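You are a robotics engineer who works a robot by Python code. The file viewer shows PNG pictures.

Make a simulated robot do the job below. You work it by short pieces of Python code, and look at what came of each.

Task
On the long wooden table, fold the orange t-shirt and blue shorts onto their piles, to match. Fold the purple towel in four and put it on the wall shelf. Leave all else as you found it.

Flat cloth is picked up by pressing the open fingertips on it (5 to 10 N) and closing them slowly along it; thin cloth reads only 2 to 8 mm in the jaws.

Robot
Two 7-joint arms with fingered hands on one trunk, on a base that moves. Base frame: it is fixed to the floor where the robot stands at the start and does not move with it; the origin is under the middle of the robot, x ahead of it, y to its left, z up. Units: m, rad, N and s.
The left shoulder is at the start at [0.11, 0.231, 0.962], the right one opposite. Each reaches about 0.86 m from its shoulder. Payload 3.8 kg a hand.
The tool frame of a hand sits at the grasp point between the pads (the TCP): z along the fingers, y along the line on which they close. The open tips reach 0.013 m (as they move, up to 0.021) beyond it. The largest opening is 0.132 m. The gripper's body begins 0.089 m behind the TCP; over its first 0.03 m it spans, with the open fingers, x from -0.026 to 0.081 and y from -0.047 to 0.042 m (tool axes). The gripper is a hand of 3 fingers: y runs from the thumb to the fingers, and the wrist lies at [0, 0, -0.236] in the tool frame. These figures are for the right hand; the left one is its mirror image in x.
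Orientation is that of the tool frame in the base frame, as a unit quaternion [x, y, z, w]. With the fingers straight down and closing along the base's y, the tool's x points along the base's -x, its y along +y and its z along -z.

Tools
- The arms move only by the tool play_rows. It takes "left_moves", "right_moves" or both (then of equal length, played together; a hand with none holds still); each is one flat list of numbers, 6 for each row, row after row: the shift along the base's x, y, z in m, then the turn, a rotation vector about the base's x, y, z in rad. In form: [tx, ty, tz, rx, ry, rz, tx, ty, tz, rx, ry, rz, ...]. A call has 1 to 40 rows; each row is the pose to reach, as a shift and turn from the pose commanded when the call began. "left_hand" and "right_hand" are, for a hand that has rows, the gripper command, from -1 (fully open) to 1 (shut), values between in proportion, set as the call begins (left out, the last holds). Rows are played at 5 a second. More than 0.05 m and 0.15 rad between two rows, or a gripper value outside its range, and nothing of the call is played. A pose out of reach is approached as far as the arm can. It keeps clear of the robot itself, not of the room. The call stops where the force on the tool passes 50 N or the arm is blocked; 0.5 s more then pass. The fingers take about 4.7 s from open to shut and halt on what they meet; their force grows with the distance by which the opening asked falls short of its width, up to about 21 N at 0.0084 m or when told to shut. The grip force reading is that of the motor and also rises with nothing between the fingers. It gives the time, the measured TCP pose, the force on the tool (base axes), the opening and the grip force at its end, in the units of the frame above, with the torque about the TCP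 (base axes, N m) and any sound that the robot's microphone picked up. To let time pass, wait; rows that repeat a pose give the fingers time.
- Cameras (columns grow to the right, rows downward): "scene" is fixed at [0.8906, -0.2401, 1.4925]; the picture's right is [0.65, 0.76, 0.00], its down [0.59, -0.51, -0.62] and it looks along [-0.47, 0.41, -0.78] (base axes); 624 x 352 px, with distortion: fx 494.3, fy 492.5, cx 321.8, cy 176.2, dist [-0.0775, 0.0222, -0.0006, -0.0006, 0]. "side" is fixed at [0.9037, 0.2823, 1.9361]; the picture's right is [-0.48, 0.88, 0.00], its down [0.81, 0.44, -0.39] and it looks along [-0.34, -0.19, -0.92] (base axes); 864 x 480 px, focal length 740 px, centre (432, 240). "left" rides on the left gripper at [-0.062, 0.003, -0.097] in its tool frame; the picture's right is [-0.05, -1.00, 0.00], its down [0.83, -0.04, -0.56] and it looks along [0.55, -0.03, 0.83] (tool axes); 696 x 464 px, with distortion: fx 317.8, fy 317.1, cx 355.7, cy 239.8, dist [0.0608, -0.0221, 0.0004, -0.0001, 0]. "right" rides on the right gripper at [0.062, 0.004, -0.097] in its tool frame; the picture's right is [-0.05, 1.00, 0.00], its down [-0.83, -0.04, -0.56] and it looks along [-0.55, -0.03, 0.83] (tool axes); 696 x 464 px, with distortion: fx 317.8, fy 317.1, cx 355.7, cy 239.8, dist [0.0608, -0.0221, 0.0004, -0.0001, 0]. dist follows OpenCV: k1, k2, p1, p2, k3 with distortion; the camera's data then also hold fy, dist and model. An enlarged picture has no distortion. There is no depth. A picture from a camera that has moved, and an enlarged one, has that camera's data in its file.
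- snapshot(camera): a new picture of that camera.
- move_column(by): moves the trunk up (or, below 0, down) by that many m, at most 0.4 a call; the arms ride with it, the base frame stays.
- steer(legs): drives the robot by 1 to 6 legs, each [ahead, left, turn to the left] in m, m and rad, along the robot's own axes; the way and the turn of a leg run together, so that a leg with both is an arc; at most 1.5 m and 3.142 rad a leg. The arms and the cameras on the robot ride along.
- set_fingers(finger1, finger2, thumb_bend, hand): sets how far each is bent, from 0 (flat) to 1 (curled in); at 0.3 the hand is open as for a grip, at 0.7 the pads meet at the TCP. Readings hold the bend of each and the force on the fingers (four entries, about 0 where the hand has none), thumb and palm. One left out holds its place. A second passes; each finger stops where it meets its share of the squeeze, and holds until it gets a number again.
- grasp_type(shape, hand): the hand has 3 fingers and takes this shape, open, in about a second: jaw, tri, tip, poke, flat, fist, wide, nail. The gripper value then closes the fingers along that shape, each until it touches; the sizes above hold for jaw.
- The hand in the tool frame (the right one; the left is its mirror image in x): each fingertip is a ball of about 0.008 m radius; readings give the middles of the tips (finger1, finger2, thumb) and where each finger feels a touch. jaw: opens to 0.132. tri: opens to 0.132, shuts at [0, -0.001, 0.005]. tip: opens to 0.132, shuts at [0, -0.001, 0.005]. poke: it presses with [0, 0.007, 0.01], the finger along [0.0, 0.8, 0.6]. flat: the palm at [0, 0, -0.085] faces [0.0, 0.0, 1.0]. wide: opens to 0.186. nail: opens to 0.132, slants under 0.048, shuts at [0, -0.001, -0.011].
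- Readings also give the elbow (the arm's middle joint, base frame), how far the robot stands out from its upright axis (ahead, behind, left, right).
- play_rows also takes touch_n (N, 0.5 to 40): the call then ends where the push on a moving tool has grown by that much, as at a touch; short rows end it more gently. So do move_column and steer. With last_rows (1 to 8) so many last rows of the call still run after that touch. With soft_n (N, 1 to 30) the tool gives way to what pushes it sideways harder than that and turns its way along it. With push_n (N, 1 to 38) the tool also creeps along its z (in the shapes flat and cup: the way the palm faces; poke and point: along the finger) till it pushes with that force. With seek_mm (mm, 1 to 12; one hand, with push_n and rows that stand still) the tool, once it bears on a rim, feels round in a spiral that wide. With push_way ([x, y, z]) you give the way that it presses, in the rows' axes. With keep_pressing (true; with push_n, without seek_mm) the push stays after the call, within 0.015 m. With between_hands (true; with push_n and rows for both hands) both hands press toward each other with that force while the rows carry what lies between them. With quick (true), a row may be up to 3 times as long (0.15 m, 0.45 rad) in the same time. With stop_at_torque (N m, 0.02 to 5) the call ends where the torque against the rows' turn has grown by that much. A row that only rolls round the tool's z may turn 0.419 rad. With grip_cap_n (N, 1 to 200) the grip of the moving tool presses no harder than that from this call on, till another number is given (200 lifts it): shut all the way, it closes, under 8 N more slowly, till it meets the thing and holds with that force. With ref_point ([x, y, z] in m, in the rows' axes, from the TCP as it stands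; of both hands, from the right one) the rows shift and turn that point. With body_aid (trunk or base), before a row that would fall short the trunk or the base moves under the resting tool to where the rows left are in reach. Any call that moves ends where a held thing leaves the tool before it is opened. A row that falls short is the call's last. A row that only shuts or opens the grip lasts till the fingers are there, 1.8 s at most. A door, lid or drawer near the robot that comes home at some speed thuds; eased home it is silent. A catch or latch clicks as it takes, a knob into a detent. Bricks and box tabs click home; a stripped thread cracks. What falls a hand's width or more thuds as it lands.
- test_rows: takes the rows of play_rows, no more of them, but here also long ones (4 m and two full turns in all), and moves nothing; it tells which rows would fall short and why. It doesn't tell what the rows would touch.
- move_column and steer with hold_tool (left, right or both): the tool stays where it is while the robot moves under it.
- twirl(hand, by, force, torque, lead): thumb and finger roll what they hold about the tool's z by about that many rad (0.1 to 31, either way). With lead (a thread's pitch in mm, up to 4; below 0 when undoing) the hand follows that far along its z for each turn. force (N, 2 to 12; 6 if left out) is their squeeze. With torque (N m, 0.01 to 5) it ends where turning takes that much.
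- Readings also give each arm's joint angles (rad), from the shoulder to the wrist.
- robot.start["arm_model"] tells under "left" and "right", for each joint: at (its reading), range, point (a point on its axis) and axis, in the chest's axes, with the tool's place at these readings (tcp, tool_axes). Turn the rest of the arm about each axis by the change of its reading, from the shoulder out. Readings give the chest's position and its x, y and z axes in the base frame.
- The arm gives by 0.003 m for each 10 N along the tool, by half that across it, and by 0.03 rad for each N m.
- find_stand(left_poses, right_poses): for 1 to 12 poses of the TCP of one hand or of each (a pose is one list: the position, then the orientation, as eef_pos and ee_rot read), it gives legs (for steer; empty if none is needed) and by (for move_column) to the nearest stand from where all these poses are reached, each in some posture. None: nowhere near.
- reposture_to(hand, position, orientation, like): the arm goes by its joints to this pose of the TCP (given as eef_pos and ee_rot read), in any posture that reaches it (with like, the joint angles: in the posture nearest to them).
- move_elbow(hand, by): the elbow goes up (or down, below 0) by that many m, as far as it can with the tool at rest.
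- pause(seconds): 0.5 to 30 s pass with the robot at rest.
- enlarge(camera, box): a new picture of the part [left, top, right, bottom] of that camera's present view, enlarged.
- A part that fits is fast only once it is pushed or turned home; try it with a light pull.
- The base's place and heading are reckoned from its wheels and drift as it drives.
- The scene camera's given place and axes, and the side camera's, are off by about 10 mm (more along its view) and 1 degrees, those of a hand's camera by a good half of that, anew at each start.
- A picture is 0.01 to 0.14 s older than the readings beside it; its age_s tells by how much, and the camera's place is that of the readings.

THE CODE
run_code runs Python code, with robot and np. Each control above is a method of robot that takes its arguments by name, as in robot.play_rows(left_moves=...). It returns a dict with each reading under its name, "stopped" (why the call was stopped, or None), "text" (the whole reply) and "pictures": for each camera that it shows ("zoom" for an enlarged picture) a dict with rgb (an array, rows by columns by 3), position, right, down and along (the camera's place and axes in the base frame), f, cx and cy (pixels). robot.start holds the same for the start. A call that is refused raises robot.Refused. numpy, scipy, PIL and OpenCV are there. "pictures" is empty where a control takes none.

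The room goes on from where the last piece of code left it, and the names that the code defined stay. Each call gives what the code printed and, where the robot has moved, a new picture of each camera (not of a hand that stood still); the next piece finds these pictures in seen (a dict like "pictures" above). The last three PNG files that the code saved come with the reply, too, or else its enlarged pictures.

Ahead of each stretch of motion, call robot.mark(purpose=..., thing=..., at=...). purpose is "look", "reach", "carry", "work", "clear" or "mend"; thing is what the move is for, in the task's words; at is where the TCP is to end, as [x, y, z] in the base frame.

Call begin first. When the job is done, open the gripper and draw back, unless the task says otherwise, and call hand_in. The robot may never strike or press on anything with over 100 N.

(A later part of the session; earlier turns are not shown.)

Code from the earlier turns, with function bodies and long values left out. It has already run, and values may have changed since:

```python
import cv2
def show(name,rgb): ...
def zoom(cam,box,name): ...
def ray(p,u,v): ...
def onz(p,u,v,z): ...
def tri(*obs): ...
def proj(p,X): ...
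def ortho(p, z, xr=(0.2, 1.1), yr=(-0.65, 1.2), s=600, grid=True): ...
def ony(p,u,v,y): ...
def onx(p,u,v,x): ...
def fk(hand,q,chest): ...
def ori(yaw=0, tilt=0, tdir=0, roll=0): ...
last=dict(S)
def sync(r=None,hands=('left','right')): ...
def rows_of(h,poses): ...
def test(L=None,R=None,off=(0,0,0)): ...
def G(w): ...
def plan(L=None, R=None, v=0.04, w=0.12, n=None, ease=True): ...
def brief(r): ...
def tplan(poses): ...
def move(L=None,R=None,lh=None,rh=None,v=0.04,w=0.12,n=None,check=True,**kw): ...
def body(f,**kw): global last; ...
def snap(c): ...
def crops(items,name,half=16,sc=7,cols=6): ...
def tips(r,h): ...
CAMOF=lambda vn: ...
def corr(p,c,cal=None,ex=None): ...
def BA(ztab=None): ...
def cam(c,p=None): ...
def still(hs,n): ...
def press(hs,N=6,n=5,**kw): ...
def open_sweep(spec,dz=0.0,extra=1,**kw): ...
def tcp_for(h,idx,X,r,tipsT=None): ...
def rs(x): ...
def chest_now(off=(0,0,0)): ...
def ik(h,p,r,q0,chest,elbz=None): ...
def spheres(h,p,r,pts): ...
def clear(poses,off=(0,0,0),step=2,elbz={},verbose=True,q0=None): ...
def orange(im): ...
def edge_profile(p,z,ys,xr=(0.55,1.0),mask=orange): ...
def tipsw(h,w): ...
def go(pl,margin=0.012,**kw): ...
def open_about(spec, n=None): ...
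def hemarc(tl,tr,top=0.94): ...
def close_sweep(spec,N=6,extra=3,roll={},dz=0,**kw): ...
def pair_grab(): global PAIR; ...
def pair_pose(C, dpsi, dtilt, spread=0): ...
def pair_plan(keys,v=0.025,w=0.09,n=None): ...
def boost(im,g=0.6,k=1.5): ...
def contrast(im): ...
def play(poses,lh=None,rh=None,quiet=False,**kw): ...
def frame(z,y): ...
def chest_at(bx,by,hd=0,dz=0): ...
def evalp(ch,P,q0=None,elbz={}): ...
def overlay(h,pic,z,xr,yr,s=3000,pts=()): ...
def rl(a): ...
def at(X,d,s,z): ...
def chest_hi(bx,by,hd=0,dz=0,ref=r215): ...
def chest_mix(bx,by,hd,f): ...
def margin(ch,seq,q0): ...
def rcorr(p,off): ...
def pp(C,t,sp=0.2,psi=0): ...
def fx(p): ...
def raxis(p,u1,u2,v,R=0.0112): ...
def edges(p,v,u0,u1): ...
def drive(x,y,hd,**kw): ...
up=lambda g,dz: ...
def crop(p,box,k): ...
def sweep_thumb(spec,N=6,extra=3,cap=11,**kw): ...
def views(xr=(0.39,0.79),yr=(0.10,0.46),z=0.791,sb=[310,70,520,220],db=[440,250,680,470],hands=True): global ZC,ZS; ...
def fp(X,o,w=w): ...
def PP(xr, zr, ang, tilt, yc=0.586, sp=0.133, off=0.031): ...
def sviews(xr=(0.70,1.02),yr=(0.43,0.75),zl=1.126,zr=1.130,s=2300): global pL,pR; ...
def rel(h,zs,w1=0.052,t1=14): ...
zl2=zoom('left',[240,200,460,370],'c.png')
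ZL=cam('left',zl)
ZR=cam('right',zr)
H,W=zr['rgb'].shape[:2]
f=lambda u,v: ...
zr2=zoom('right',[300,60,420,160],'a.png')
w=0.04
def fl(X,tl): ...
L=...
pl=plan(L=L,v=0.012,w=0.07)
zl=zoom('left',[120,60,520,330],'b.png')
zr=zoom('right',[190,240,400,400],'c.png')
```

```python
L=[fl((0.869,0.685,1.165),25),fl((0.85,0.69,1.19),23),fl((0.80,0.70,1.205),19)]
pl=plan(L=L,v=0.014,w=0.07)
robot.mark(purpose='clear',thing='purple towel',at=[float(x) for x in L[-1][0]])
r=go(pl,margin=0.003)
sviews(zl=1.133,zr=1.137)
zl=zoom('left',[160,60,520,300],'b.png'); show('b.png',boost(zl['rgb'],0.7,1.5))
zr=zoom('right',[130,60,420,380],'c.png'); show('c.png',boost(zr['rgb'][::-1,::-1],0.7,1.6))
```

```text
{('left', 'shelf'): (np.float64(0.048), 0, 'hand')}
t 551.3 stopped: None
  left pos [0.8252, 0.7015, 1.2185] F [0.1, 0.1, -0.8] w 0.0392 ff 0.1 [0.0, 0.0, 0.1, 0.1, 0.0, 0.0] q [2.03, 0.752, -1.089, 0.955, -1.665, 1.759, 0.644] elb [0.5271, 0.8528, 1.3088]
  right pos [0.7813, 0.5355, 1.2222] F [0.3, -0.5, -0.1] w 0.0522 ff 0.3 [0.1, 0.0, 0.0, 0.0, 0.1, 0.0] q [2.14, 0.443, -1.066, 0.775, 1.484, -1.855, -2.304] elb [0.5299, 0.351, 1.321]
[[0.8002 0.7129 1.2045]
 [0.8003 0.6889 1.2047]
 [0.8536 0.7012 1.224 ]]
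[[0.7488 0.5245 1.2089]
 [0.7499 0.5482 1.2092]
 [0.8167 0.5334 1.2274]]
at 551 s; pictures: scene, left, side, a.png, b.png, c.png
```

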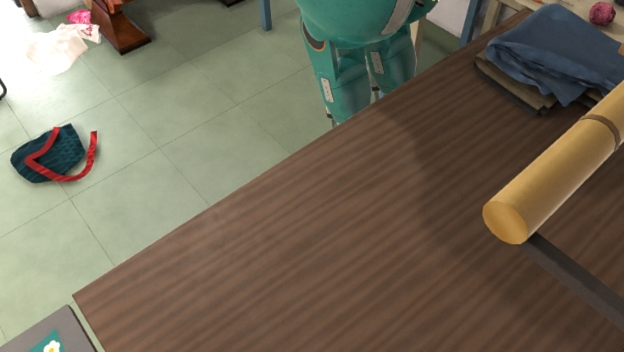

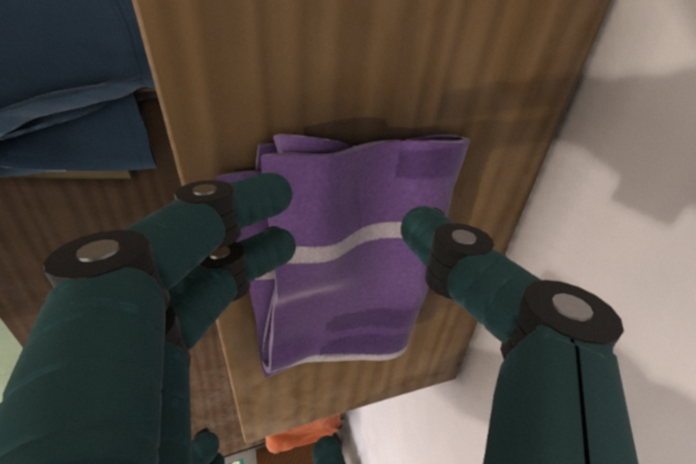

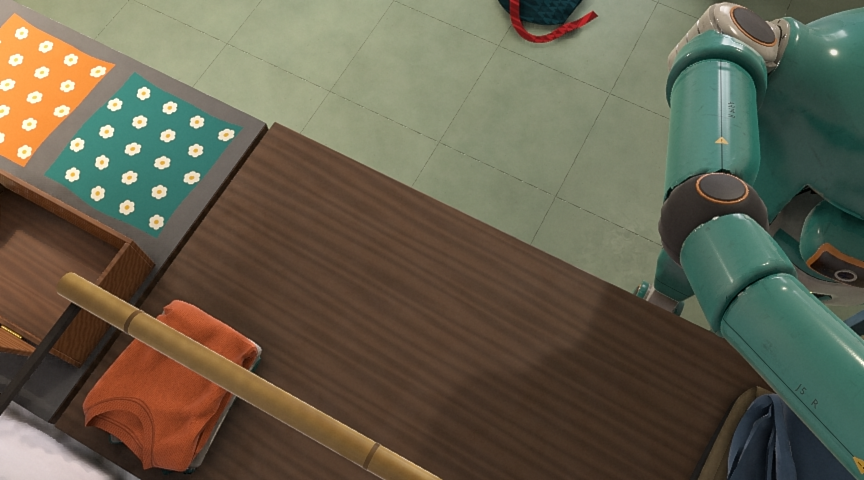

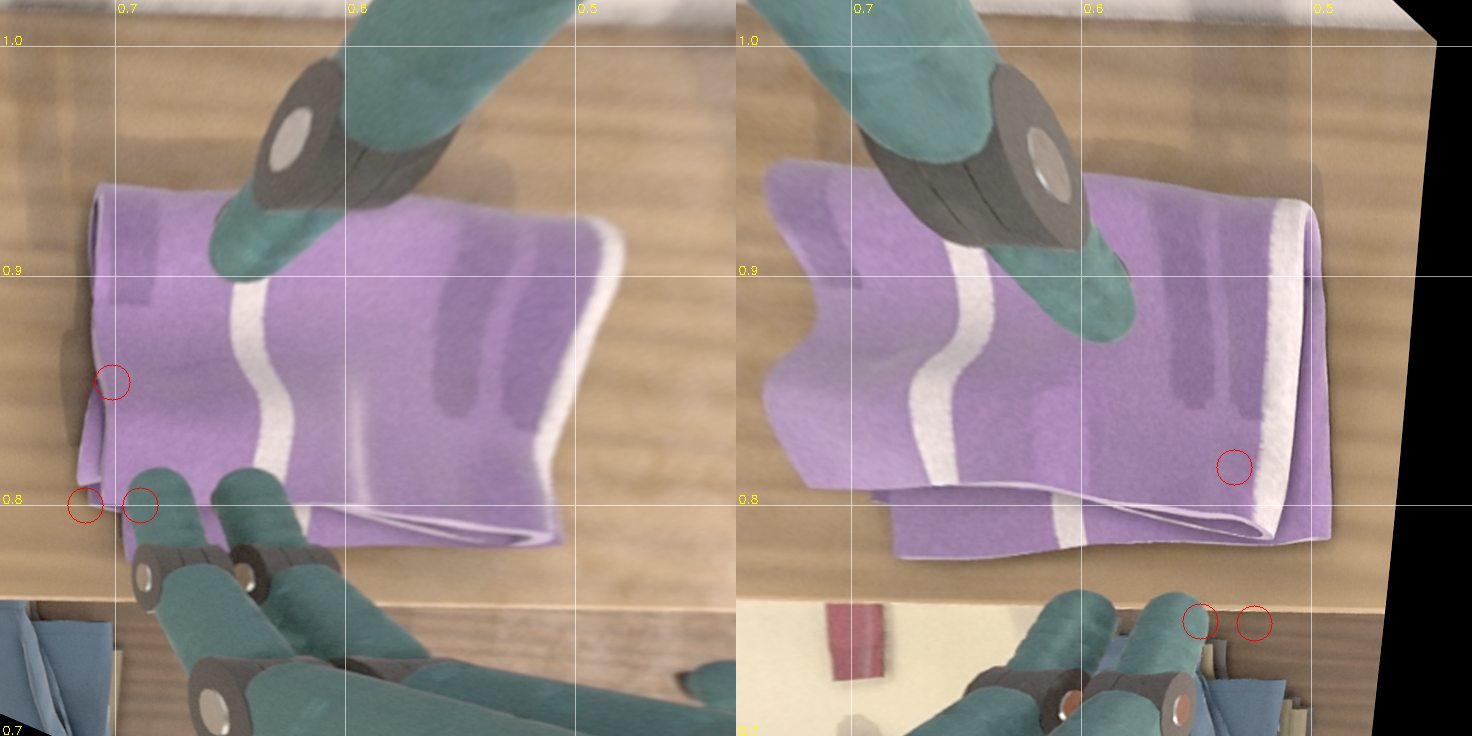

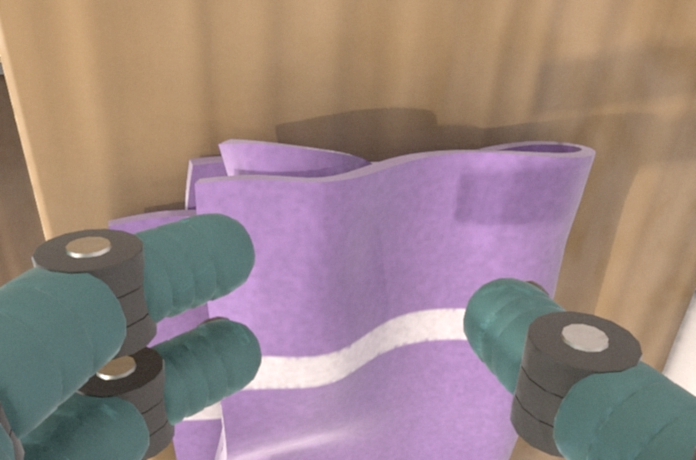

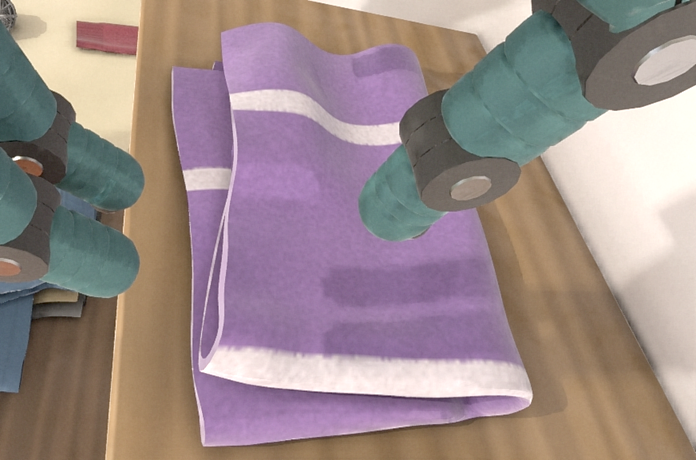

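```python
zl=zoom('left',[200,110,400,245],'a.png'); show('a.png',boost(zl['rgb'],0.7,1.5))
zr=zoom('right',[225,270,405,390],'b.png'); show('b.png',boost(zr['rgb'][::-1,::-1],0.7,1.6))
zl2=zoom('left',[230,230,440,385],'c.png'); show('c.png',boost(zl2['rgb'],0.7,1.6))
```

```text
at 551 s; pictures: a.png, b.png, c.png
```

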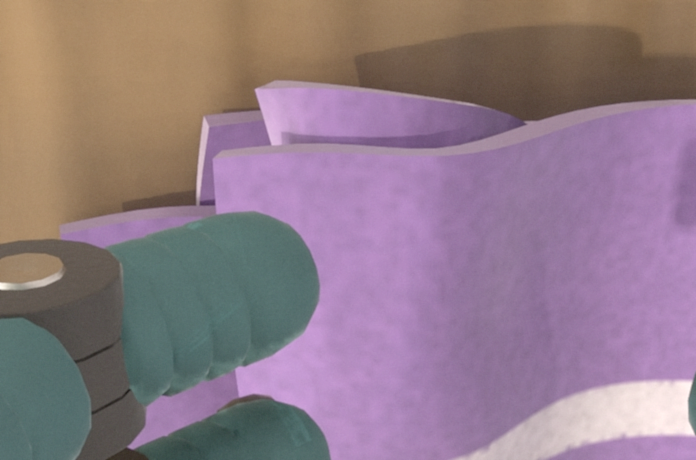

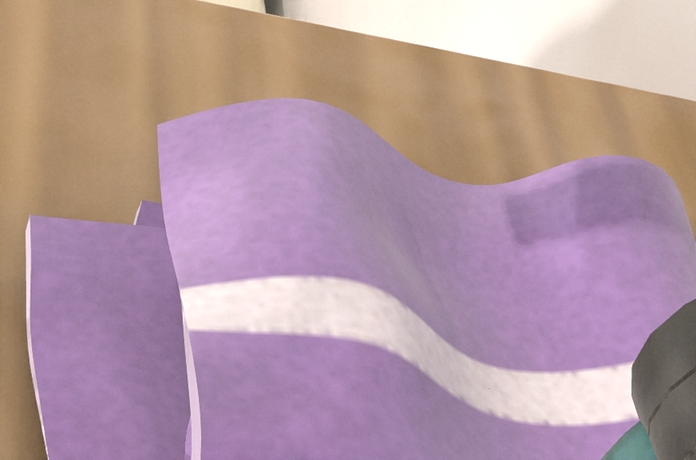

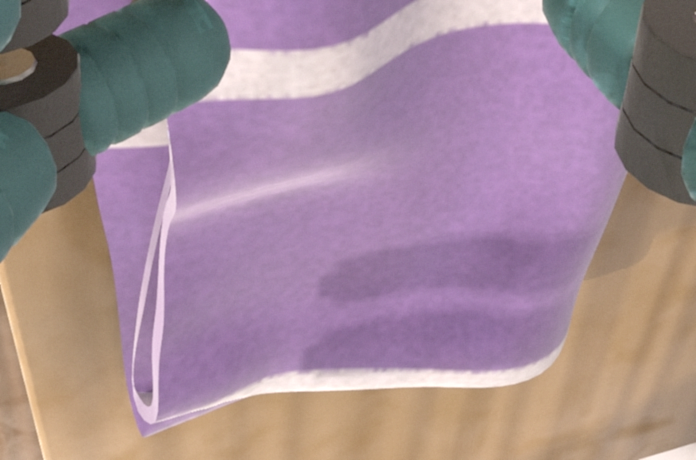

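```python
ZL=cam('left',zl); ZR=cam('right',zr); H,W=zr['rgb'].shape[:2]
f=lambda u,v:(ZR,W-1-u,H-1-v)
print('top corner',tri((ZL,215,157),f(158,124)))
print('2nd corner',tri((ZL,61,237),f(30,216)))
print('lowest',tri((ZL,209,126),f(141,201)))
print('crest',tri((ZL,400,155),f(290,98)))
print('dip',tri((ZL,640,110),f(470,185)))
L=[((0.815,0.79,1.215),ori(89,40,-2)),((0.80,0.86,1.185),ori(88,62,-2))]
pl=plan(L=L,v=0.02); print(len(pl['left']),tplan(pl)); clear(pl,step=1)
```

```text
top corner (array([0.8031, 0.7081, 1.1448]), [0.0023, 0.0023])
2nd corner (array([0.7771, 0.6909, 1.129 ]), [0.0018, 0.0018])
lowest (array([0.8037, 0.7065, 1.1245]), [0.0021, 0.0021])
crest (array([0.8304, 0.7099, 1.1551]), [0.0028, 0.0028])
dip (array([0.8795, 0.709 , 1.1397]), [0.0044, 0.0044])
11 every row is in reach
left q end [ 1.49  1.54 -0.96  2.   -2.16  1.01  1.02] elbow [0.376 1.069 1.247]
{}
at 551 s; pictures: scene, side
```

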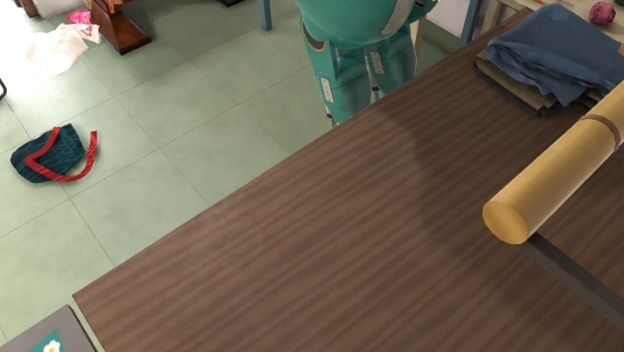

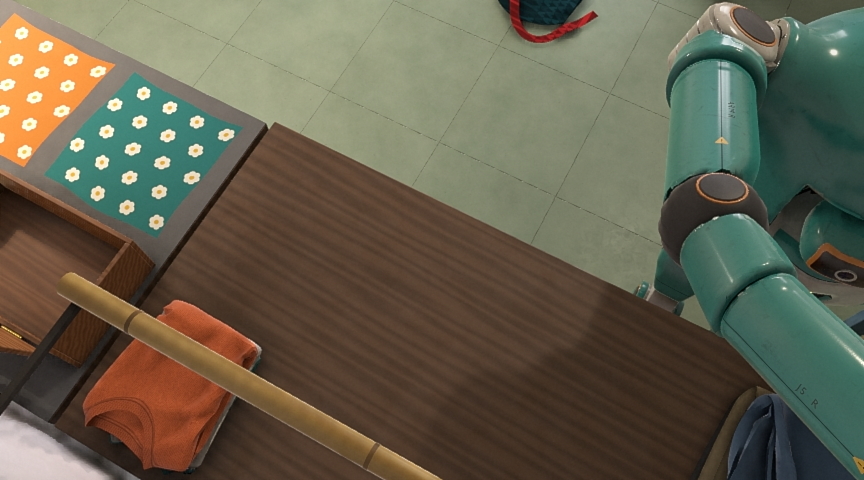

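```python
L=[((0.825,0.79,1.215),ori(89,40,-2)),((0.82,0.86,1.18),ori(88,62,-2))]
pl=plan(L=L,v=0.018)
robot.mark(purpose='look',thing='purple towel',at=[0.82,0.86,1.18])
r=go(pl,lh=G(0.09))
pL=cam('left',snap('left'))
uv=proj(pL,[(0.76,0.71,1.12),(0.76,0.71,1.17),(0.96,0.71,1.12),(0.96,0.71,1.17)]); print(uv.round())
box=[int(max(0,uv[:,0].min()-10)),int(max(0,uv[:,1].min()-15)),int(min(695,uv[:,0].max()+10)),int(min(463,uv[:,1].max()+25))]
zl=zoom('left',box,'a.png'); show('a.png',boost(zl['rgb'],0.7,1.6))
```

```text
{('left', 'shelf'): (np.float64(0.059), 11, 'hand')}
t 553.9 stopped: None
  left pos [0.8203, 0.8611, 1.1803] F [0.0, 0.2, -0.6] w 0.0886 ff 0.0 [0.1, 0.0, 0.1, 0.0, 0.0, 0.0] q [1.477, 1.489, -0.956, 1.927, -2.173, 0.995, 0.986] elb [0.3909, 1.0629, 1.2391]
  right pos [0.7812, 0.5354, 1.2223] F [0.3, -0.3, -0.3] w 0.0522 ff 0.0 [0.1, 0.0, 0.1, 0.1, 0.0, 0.0] q [2.14, 0.445, -1.066, 0.775, 1.484, -1.855, -2.304] elb [0.5299, 0.351, 1.321]
[[202. 470.]
 [270. 524.]
 [361. 271.]
 [405. 288.]]
at 554 s; pictures: scene, left, side, a.png
```

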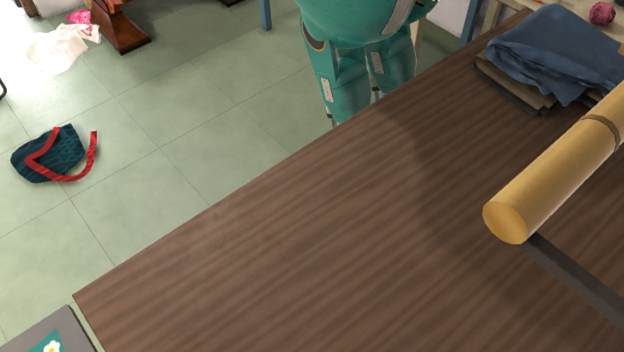

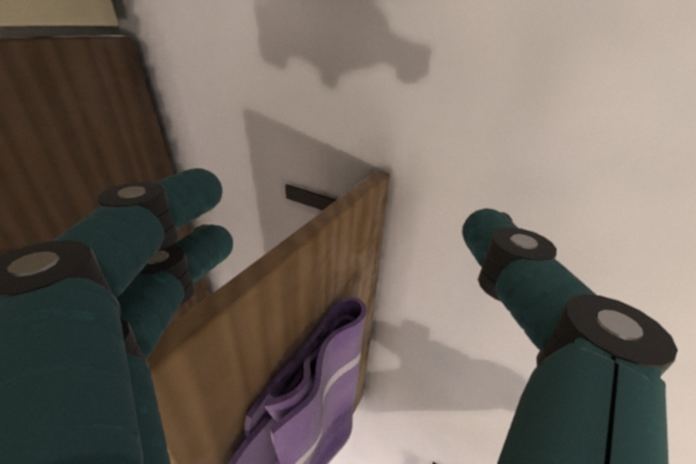

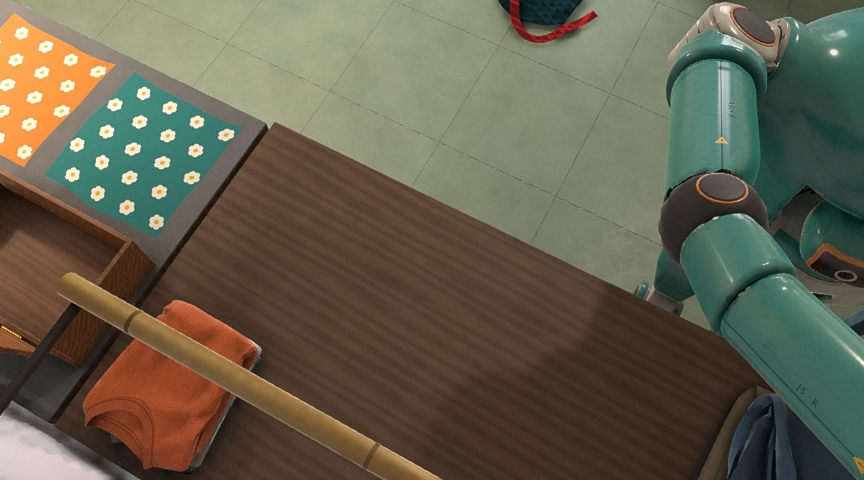

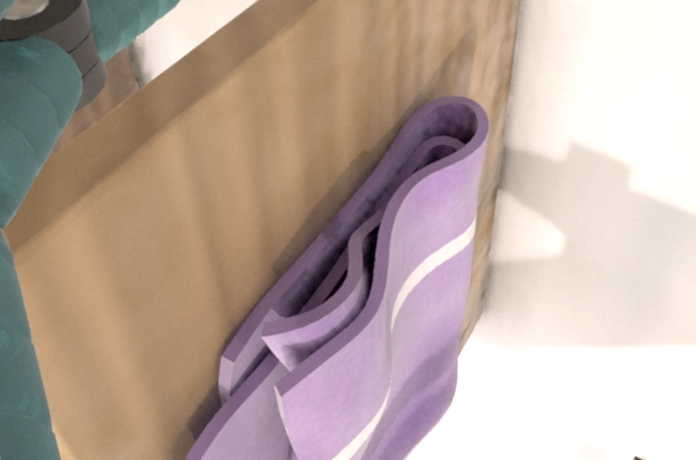

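```python
zl=zoom('left',[220,285,390,463],'b.png'); ZL=cam('left',zl)
s=5000; xs=0.76+(np.arange(int(0.2*s))+.5)/s; zs_=1.18-(np.arange(int(0.08*s))+.5)/s
XX,ZZ=np.meshgrid(xs,zs_); uv=proj(ZL,np.stack([XX.ravel(),np.full(XX.size,0.711),ZZ.ravel()],1)).reshape(XX.shape+(2,)).astype(np.float32)
im=np.ascontiguousarray(boost(cv2.remap(np.ascontiguousarray(zl['rgb']),uv[...,0],uv[...,1],cv2.INTER_CUBIC),0.7,1.7))
for z in np.arange(1.11,1.18,0.01): cv2.putText(im,f'{z:.2f}',(0,int((1.18-z)*s)),0,0.4,(255,255,0),1)
for x in np.arange(0.78,0.96,0.02): cv2.putText(im,f'{x:.2f}',(int((x-0.76)*s)-12,395),0,0.4,(255,255,0),1)
show('a.png',im); show('b.png',boost(zl['rgb'],0.7,1.7))
```

```text
at 554 s; pictures: a.png, b.png
```

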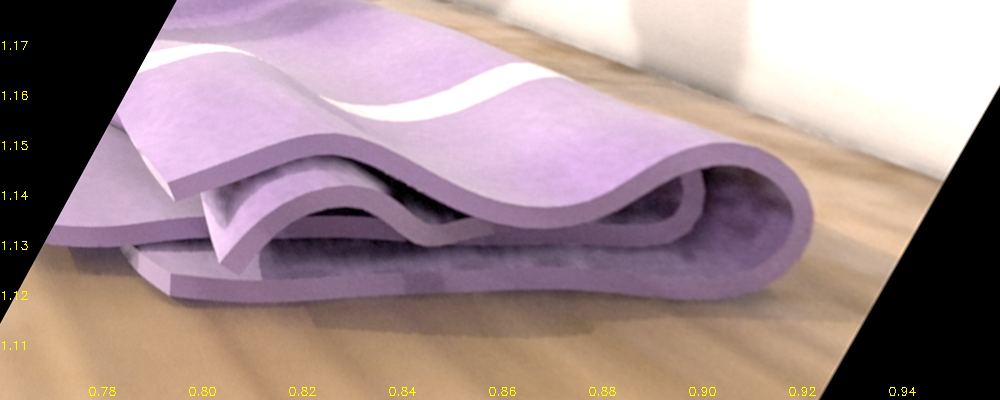

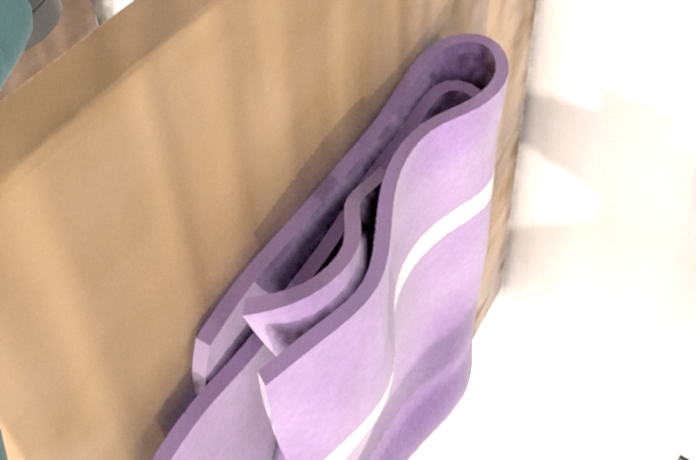

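```python
L=[((0.72,0.82,1.19),ori(89,55,-1)),((0.61,0.76,1.17),ori(90,45))]
R=[((0.69,0.50,1.215),ori(90,30)),((0.60,0.44,1.17),ori(90,45))]
pl=plan(L=L,R=R,v=0.02)
robot.mark(purpose='clear',thing='purple towel',at=[0.605,0.6,1.17])
r=go(pl,lh=-1,rh=-1)
```

```text
{('left', 'shelf'): (np.float64(0.059), 2, 'hand')}
t 557.3 stopped: None
  left pos [0.6106, 0.7613, 1.1696] F [0.2, 0.1, -0.7] w 0.1314 ff 0.1 [0.1, 0.0, 0.0, 0.0, 0.0, 0.2] q [1.728, 1.491, -0.841, 2.478, -1.742, 1.587, 1.414] elb [0.3901, 1.051, 1.2818]
  right pos [0.6006, 0.4405, 1.1693] F [0.2, -0.1, 0.1] w 0.1318 ff 0.0 [0.1, 0.0, 0.1, 0.1, 0.0, 0.0] q [1.974, 1.087, -1.028, 2.414, 1.372, -1.77, -1.407] elb [0.4841, 0.1471, 1.3121]
at 557 s; pictures: scene, right, left, side
```

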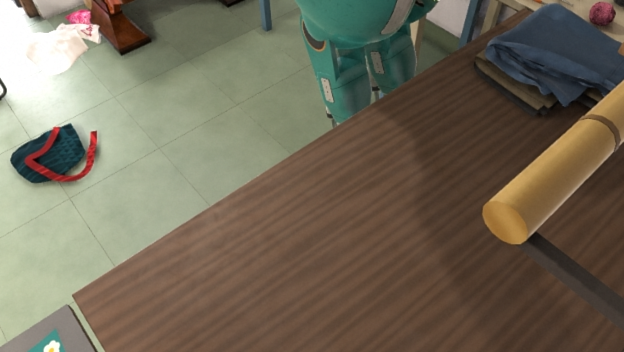

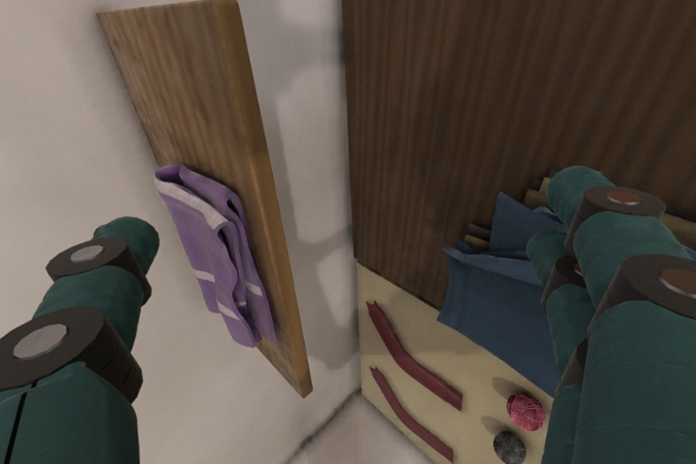

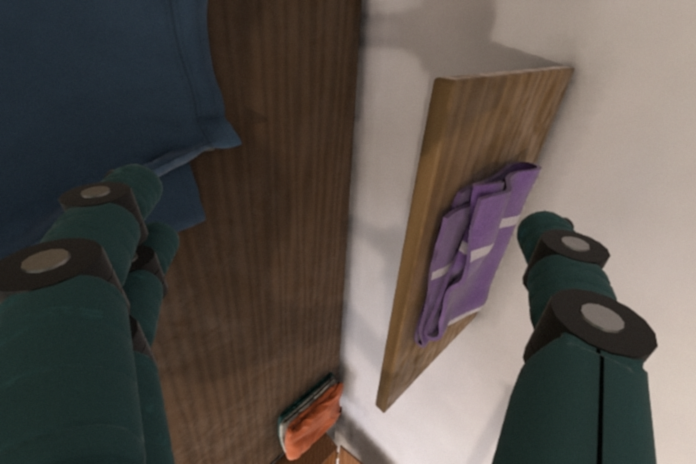

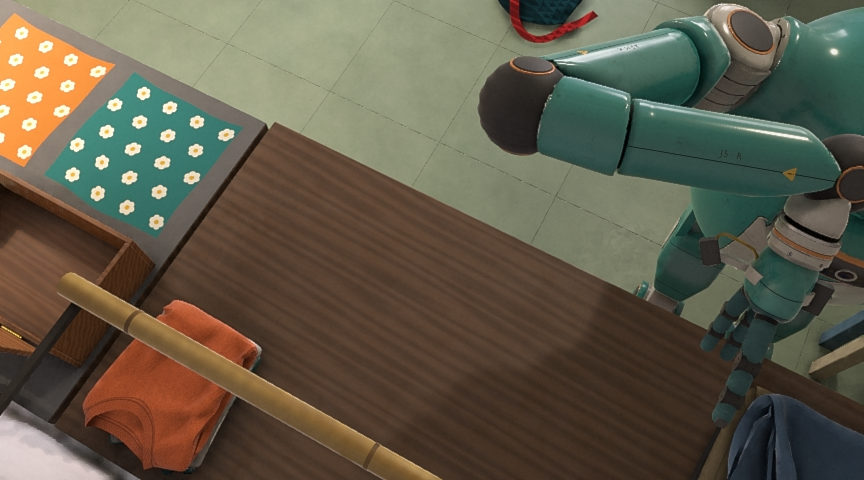

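```python
z1=robot.enlarge(camera='right',box=[90,140,330,400])['pictures']['zoom']['rgb']
z2=robot.enlarge(camera='left',box=[370,130,590,370])['pictures']['zoom']['rgb']
show('a.png',np.hstack([boost(np.rot90(z1,-1),0.7,1.5),boost(np.rot90(z2,1),0.7,1.5)]))
z3=robot.enlarge(camera='side',box=[60,280,300,479])['pictures']['zoom']['rgb']
z4=robot.enlarge(camera='scene',box=[460,0,623,125])['pictures']['zoom']['rgb']
z4=cv2.resize(np.ascontiguousarray(z4),(int(z4.shape[1]*z3.shape[0]/z4.shape[0]),z3.shape[0]))
show('b.png',np.hstack([boost(z3,0.8,1.3),boost(z4,0.8,1.3)]))
s0=robot.start['pictures']
show('c.png',np.vstack([np.hstack([s0['side']['rgb'],snap('side')['rgb']]),np.hstack([cv2.resize(np.ascontiguousarray(s0['scene']['rgb']),(864,487)),cv2.resize(np.ascontiguousarray(snap('scene')['rgb']),(864,487))])]))
print(last['stops so far'])
```

```text
1
at 557 s; pictures: a.png, b.png, c.png
```

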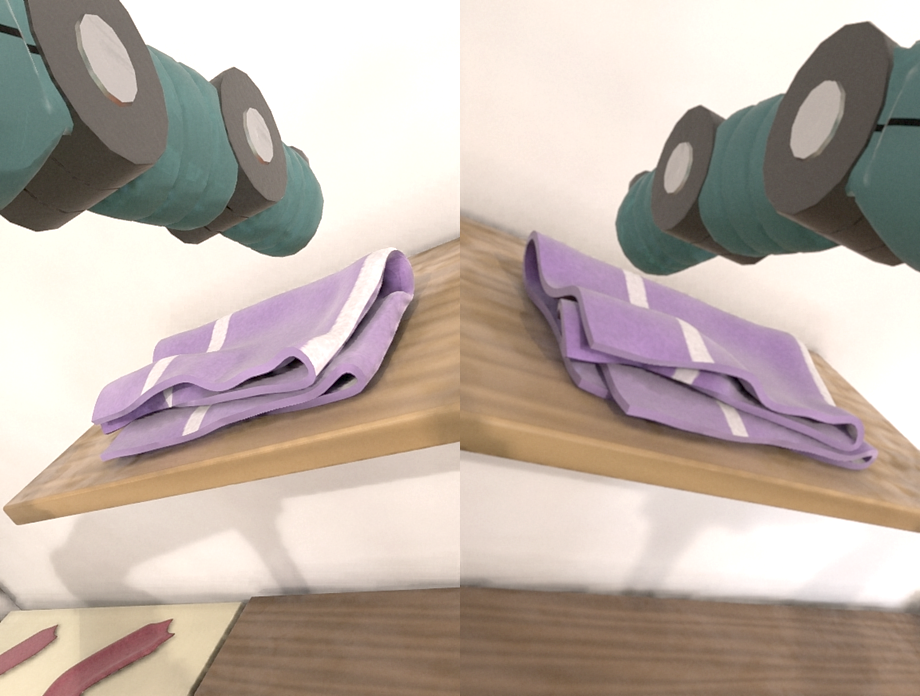

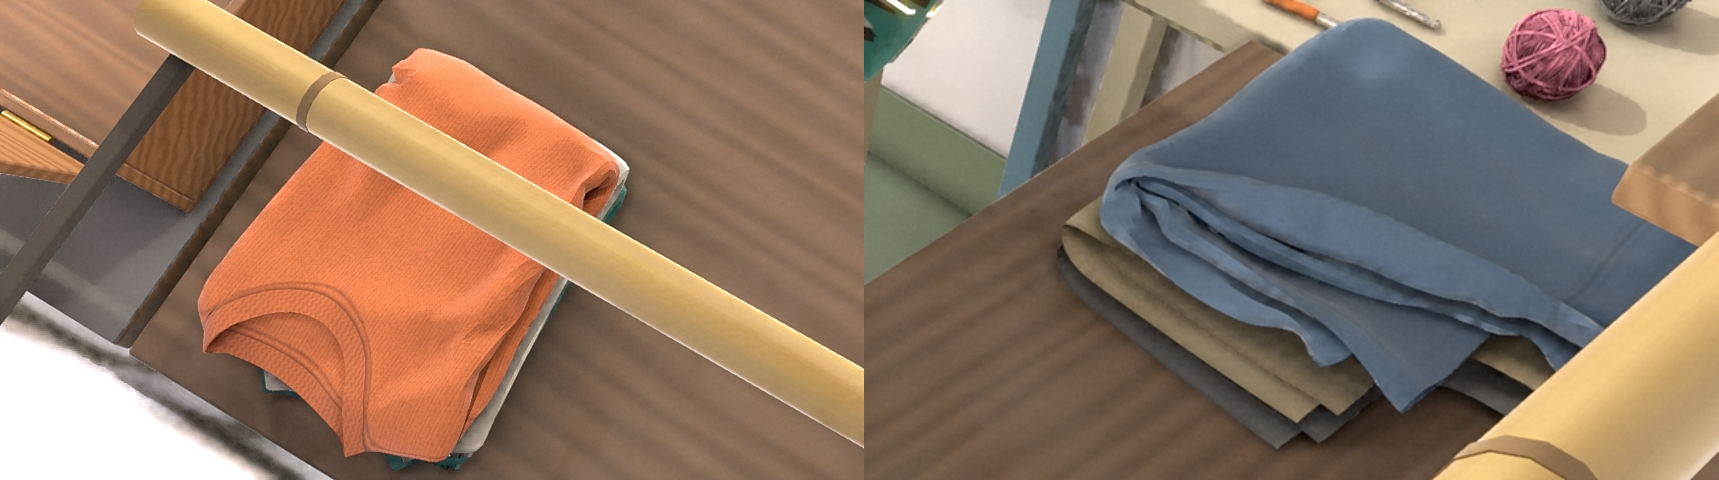

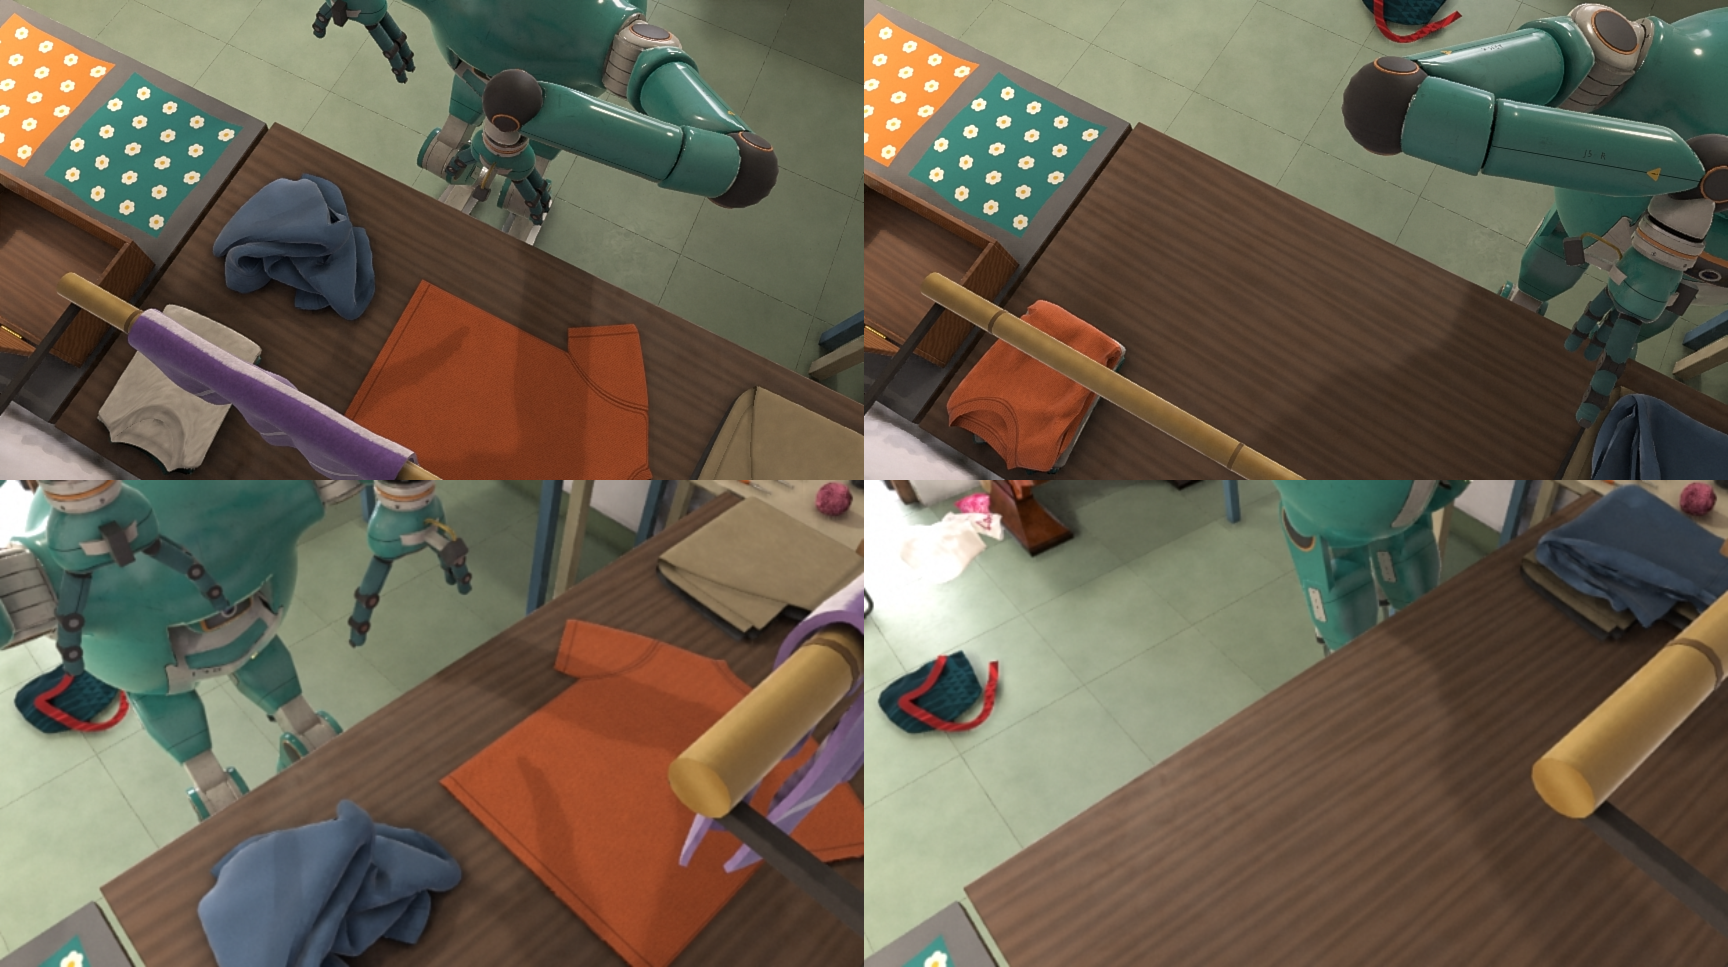

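Request:
hand_in()

```text
Handed in.
```

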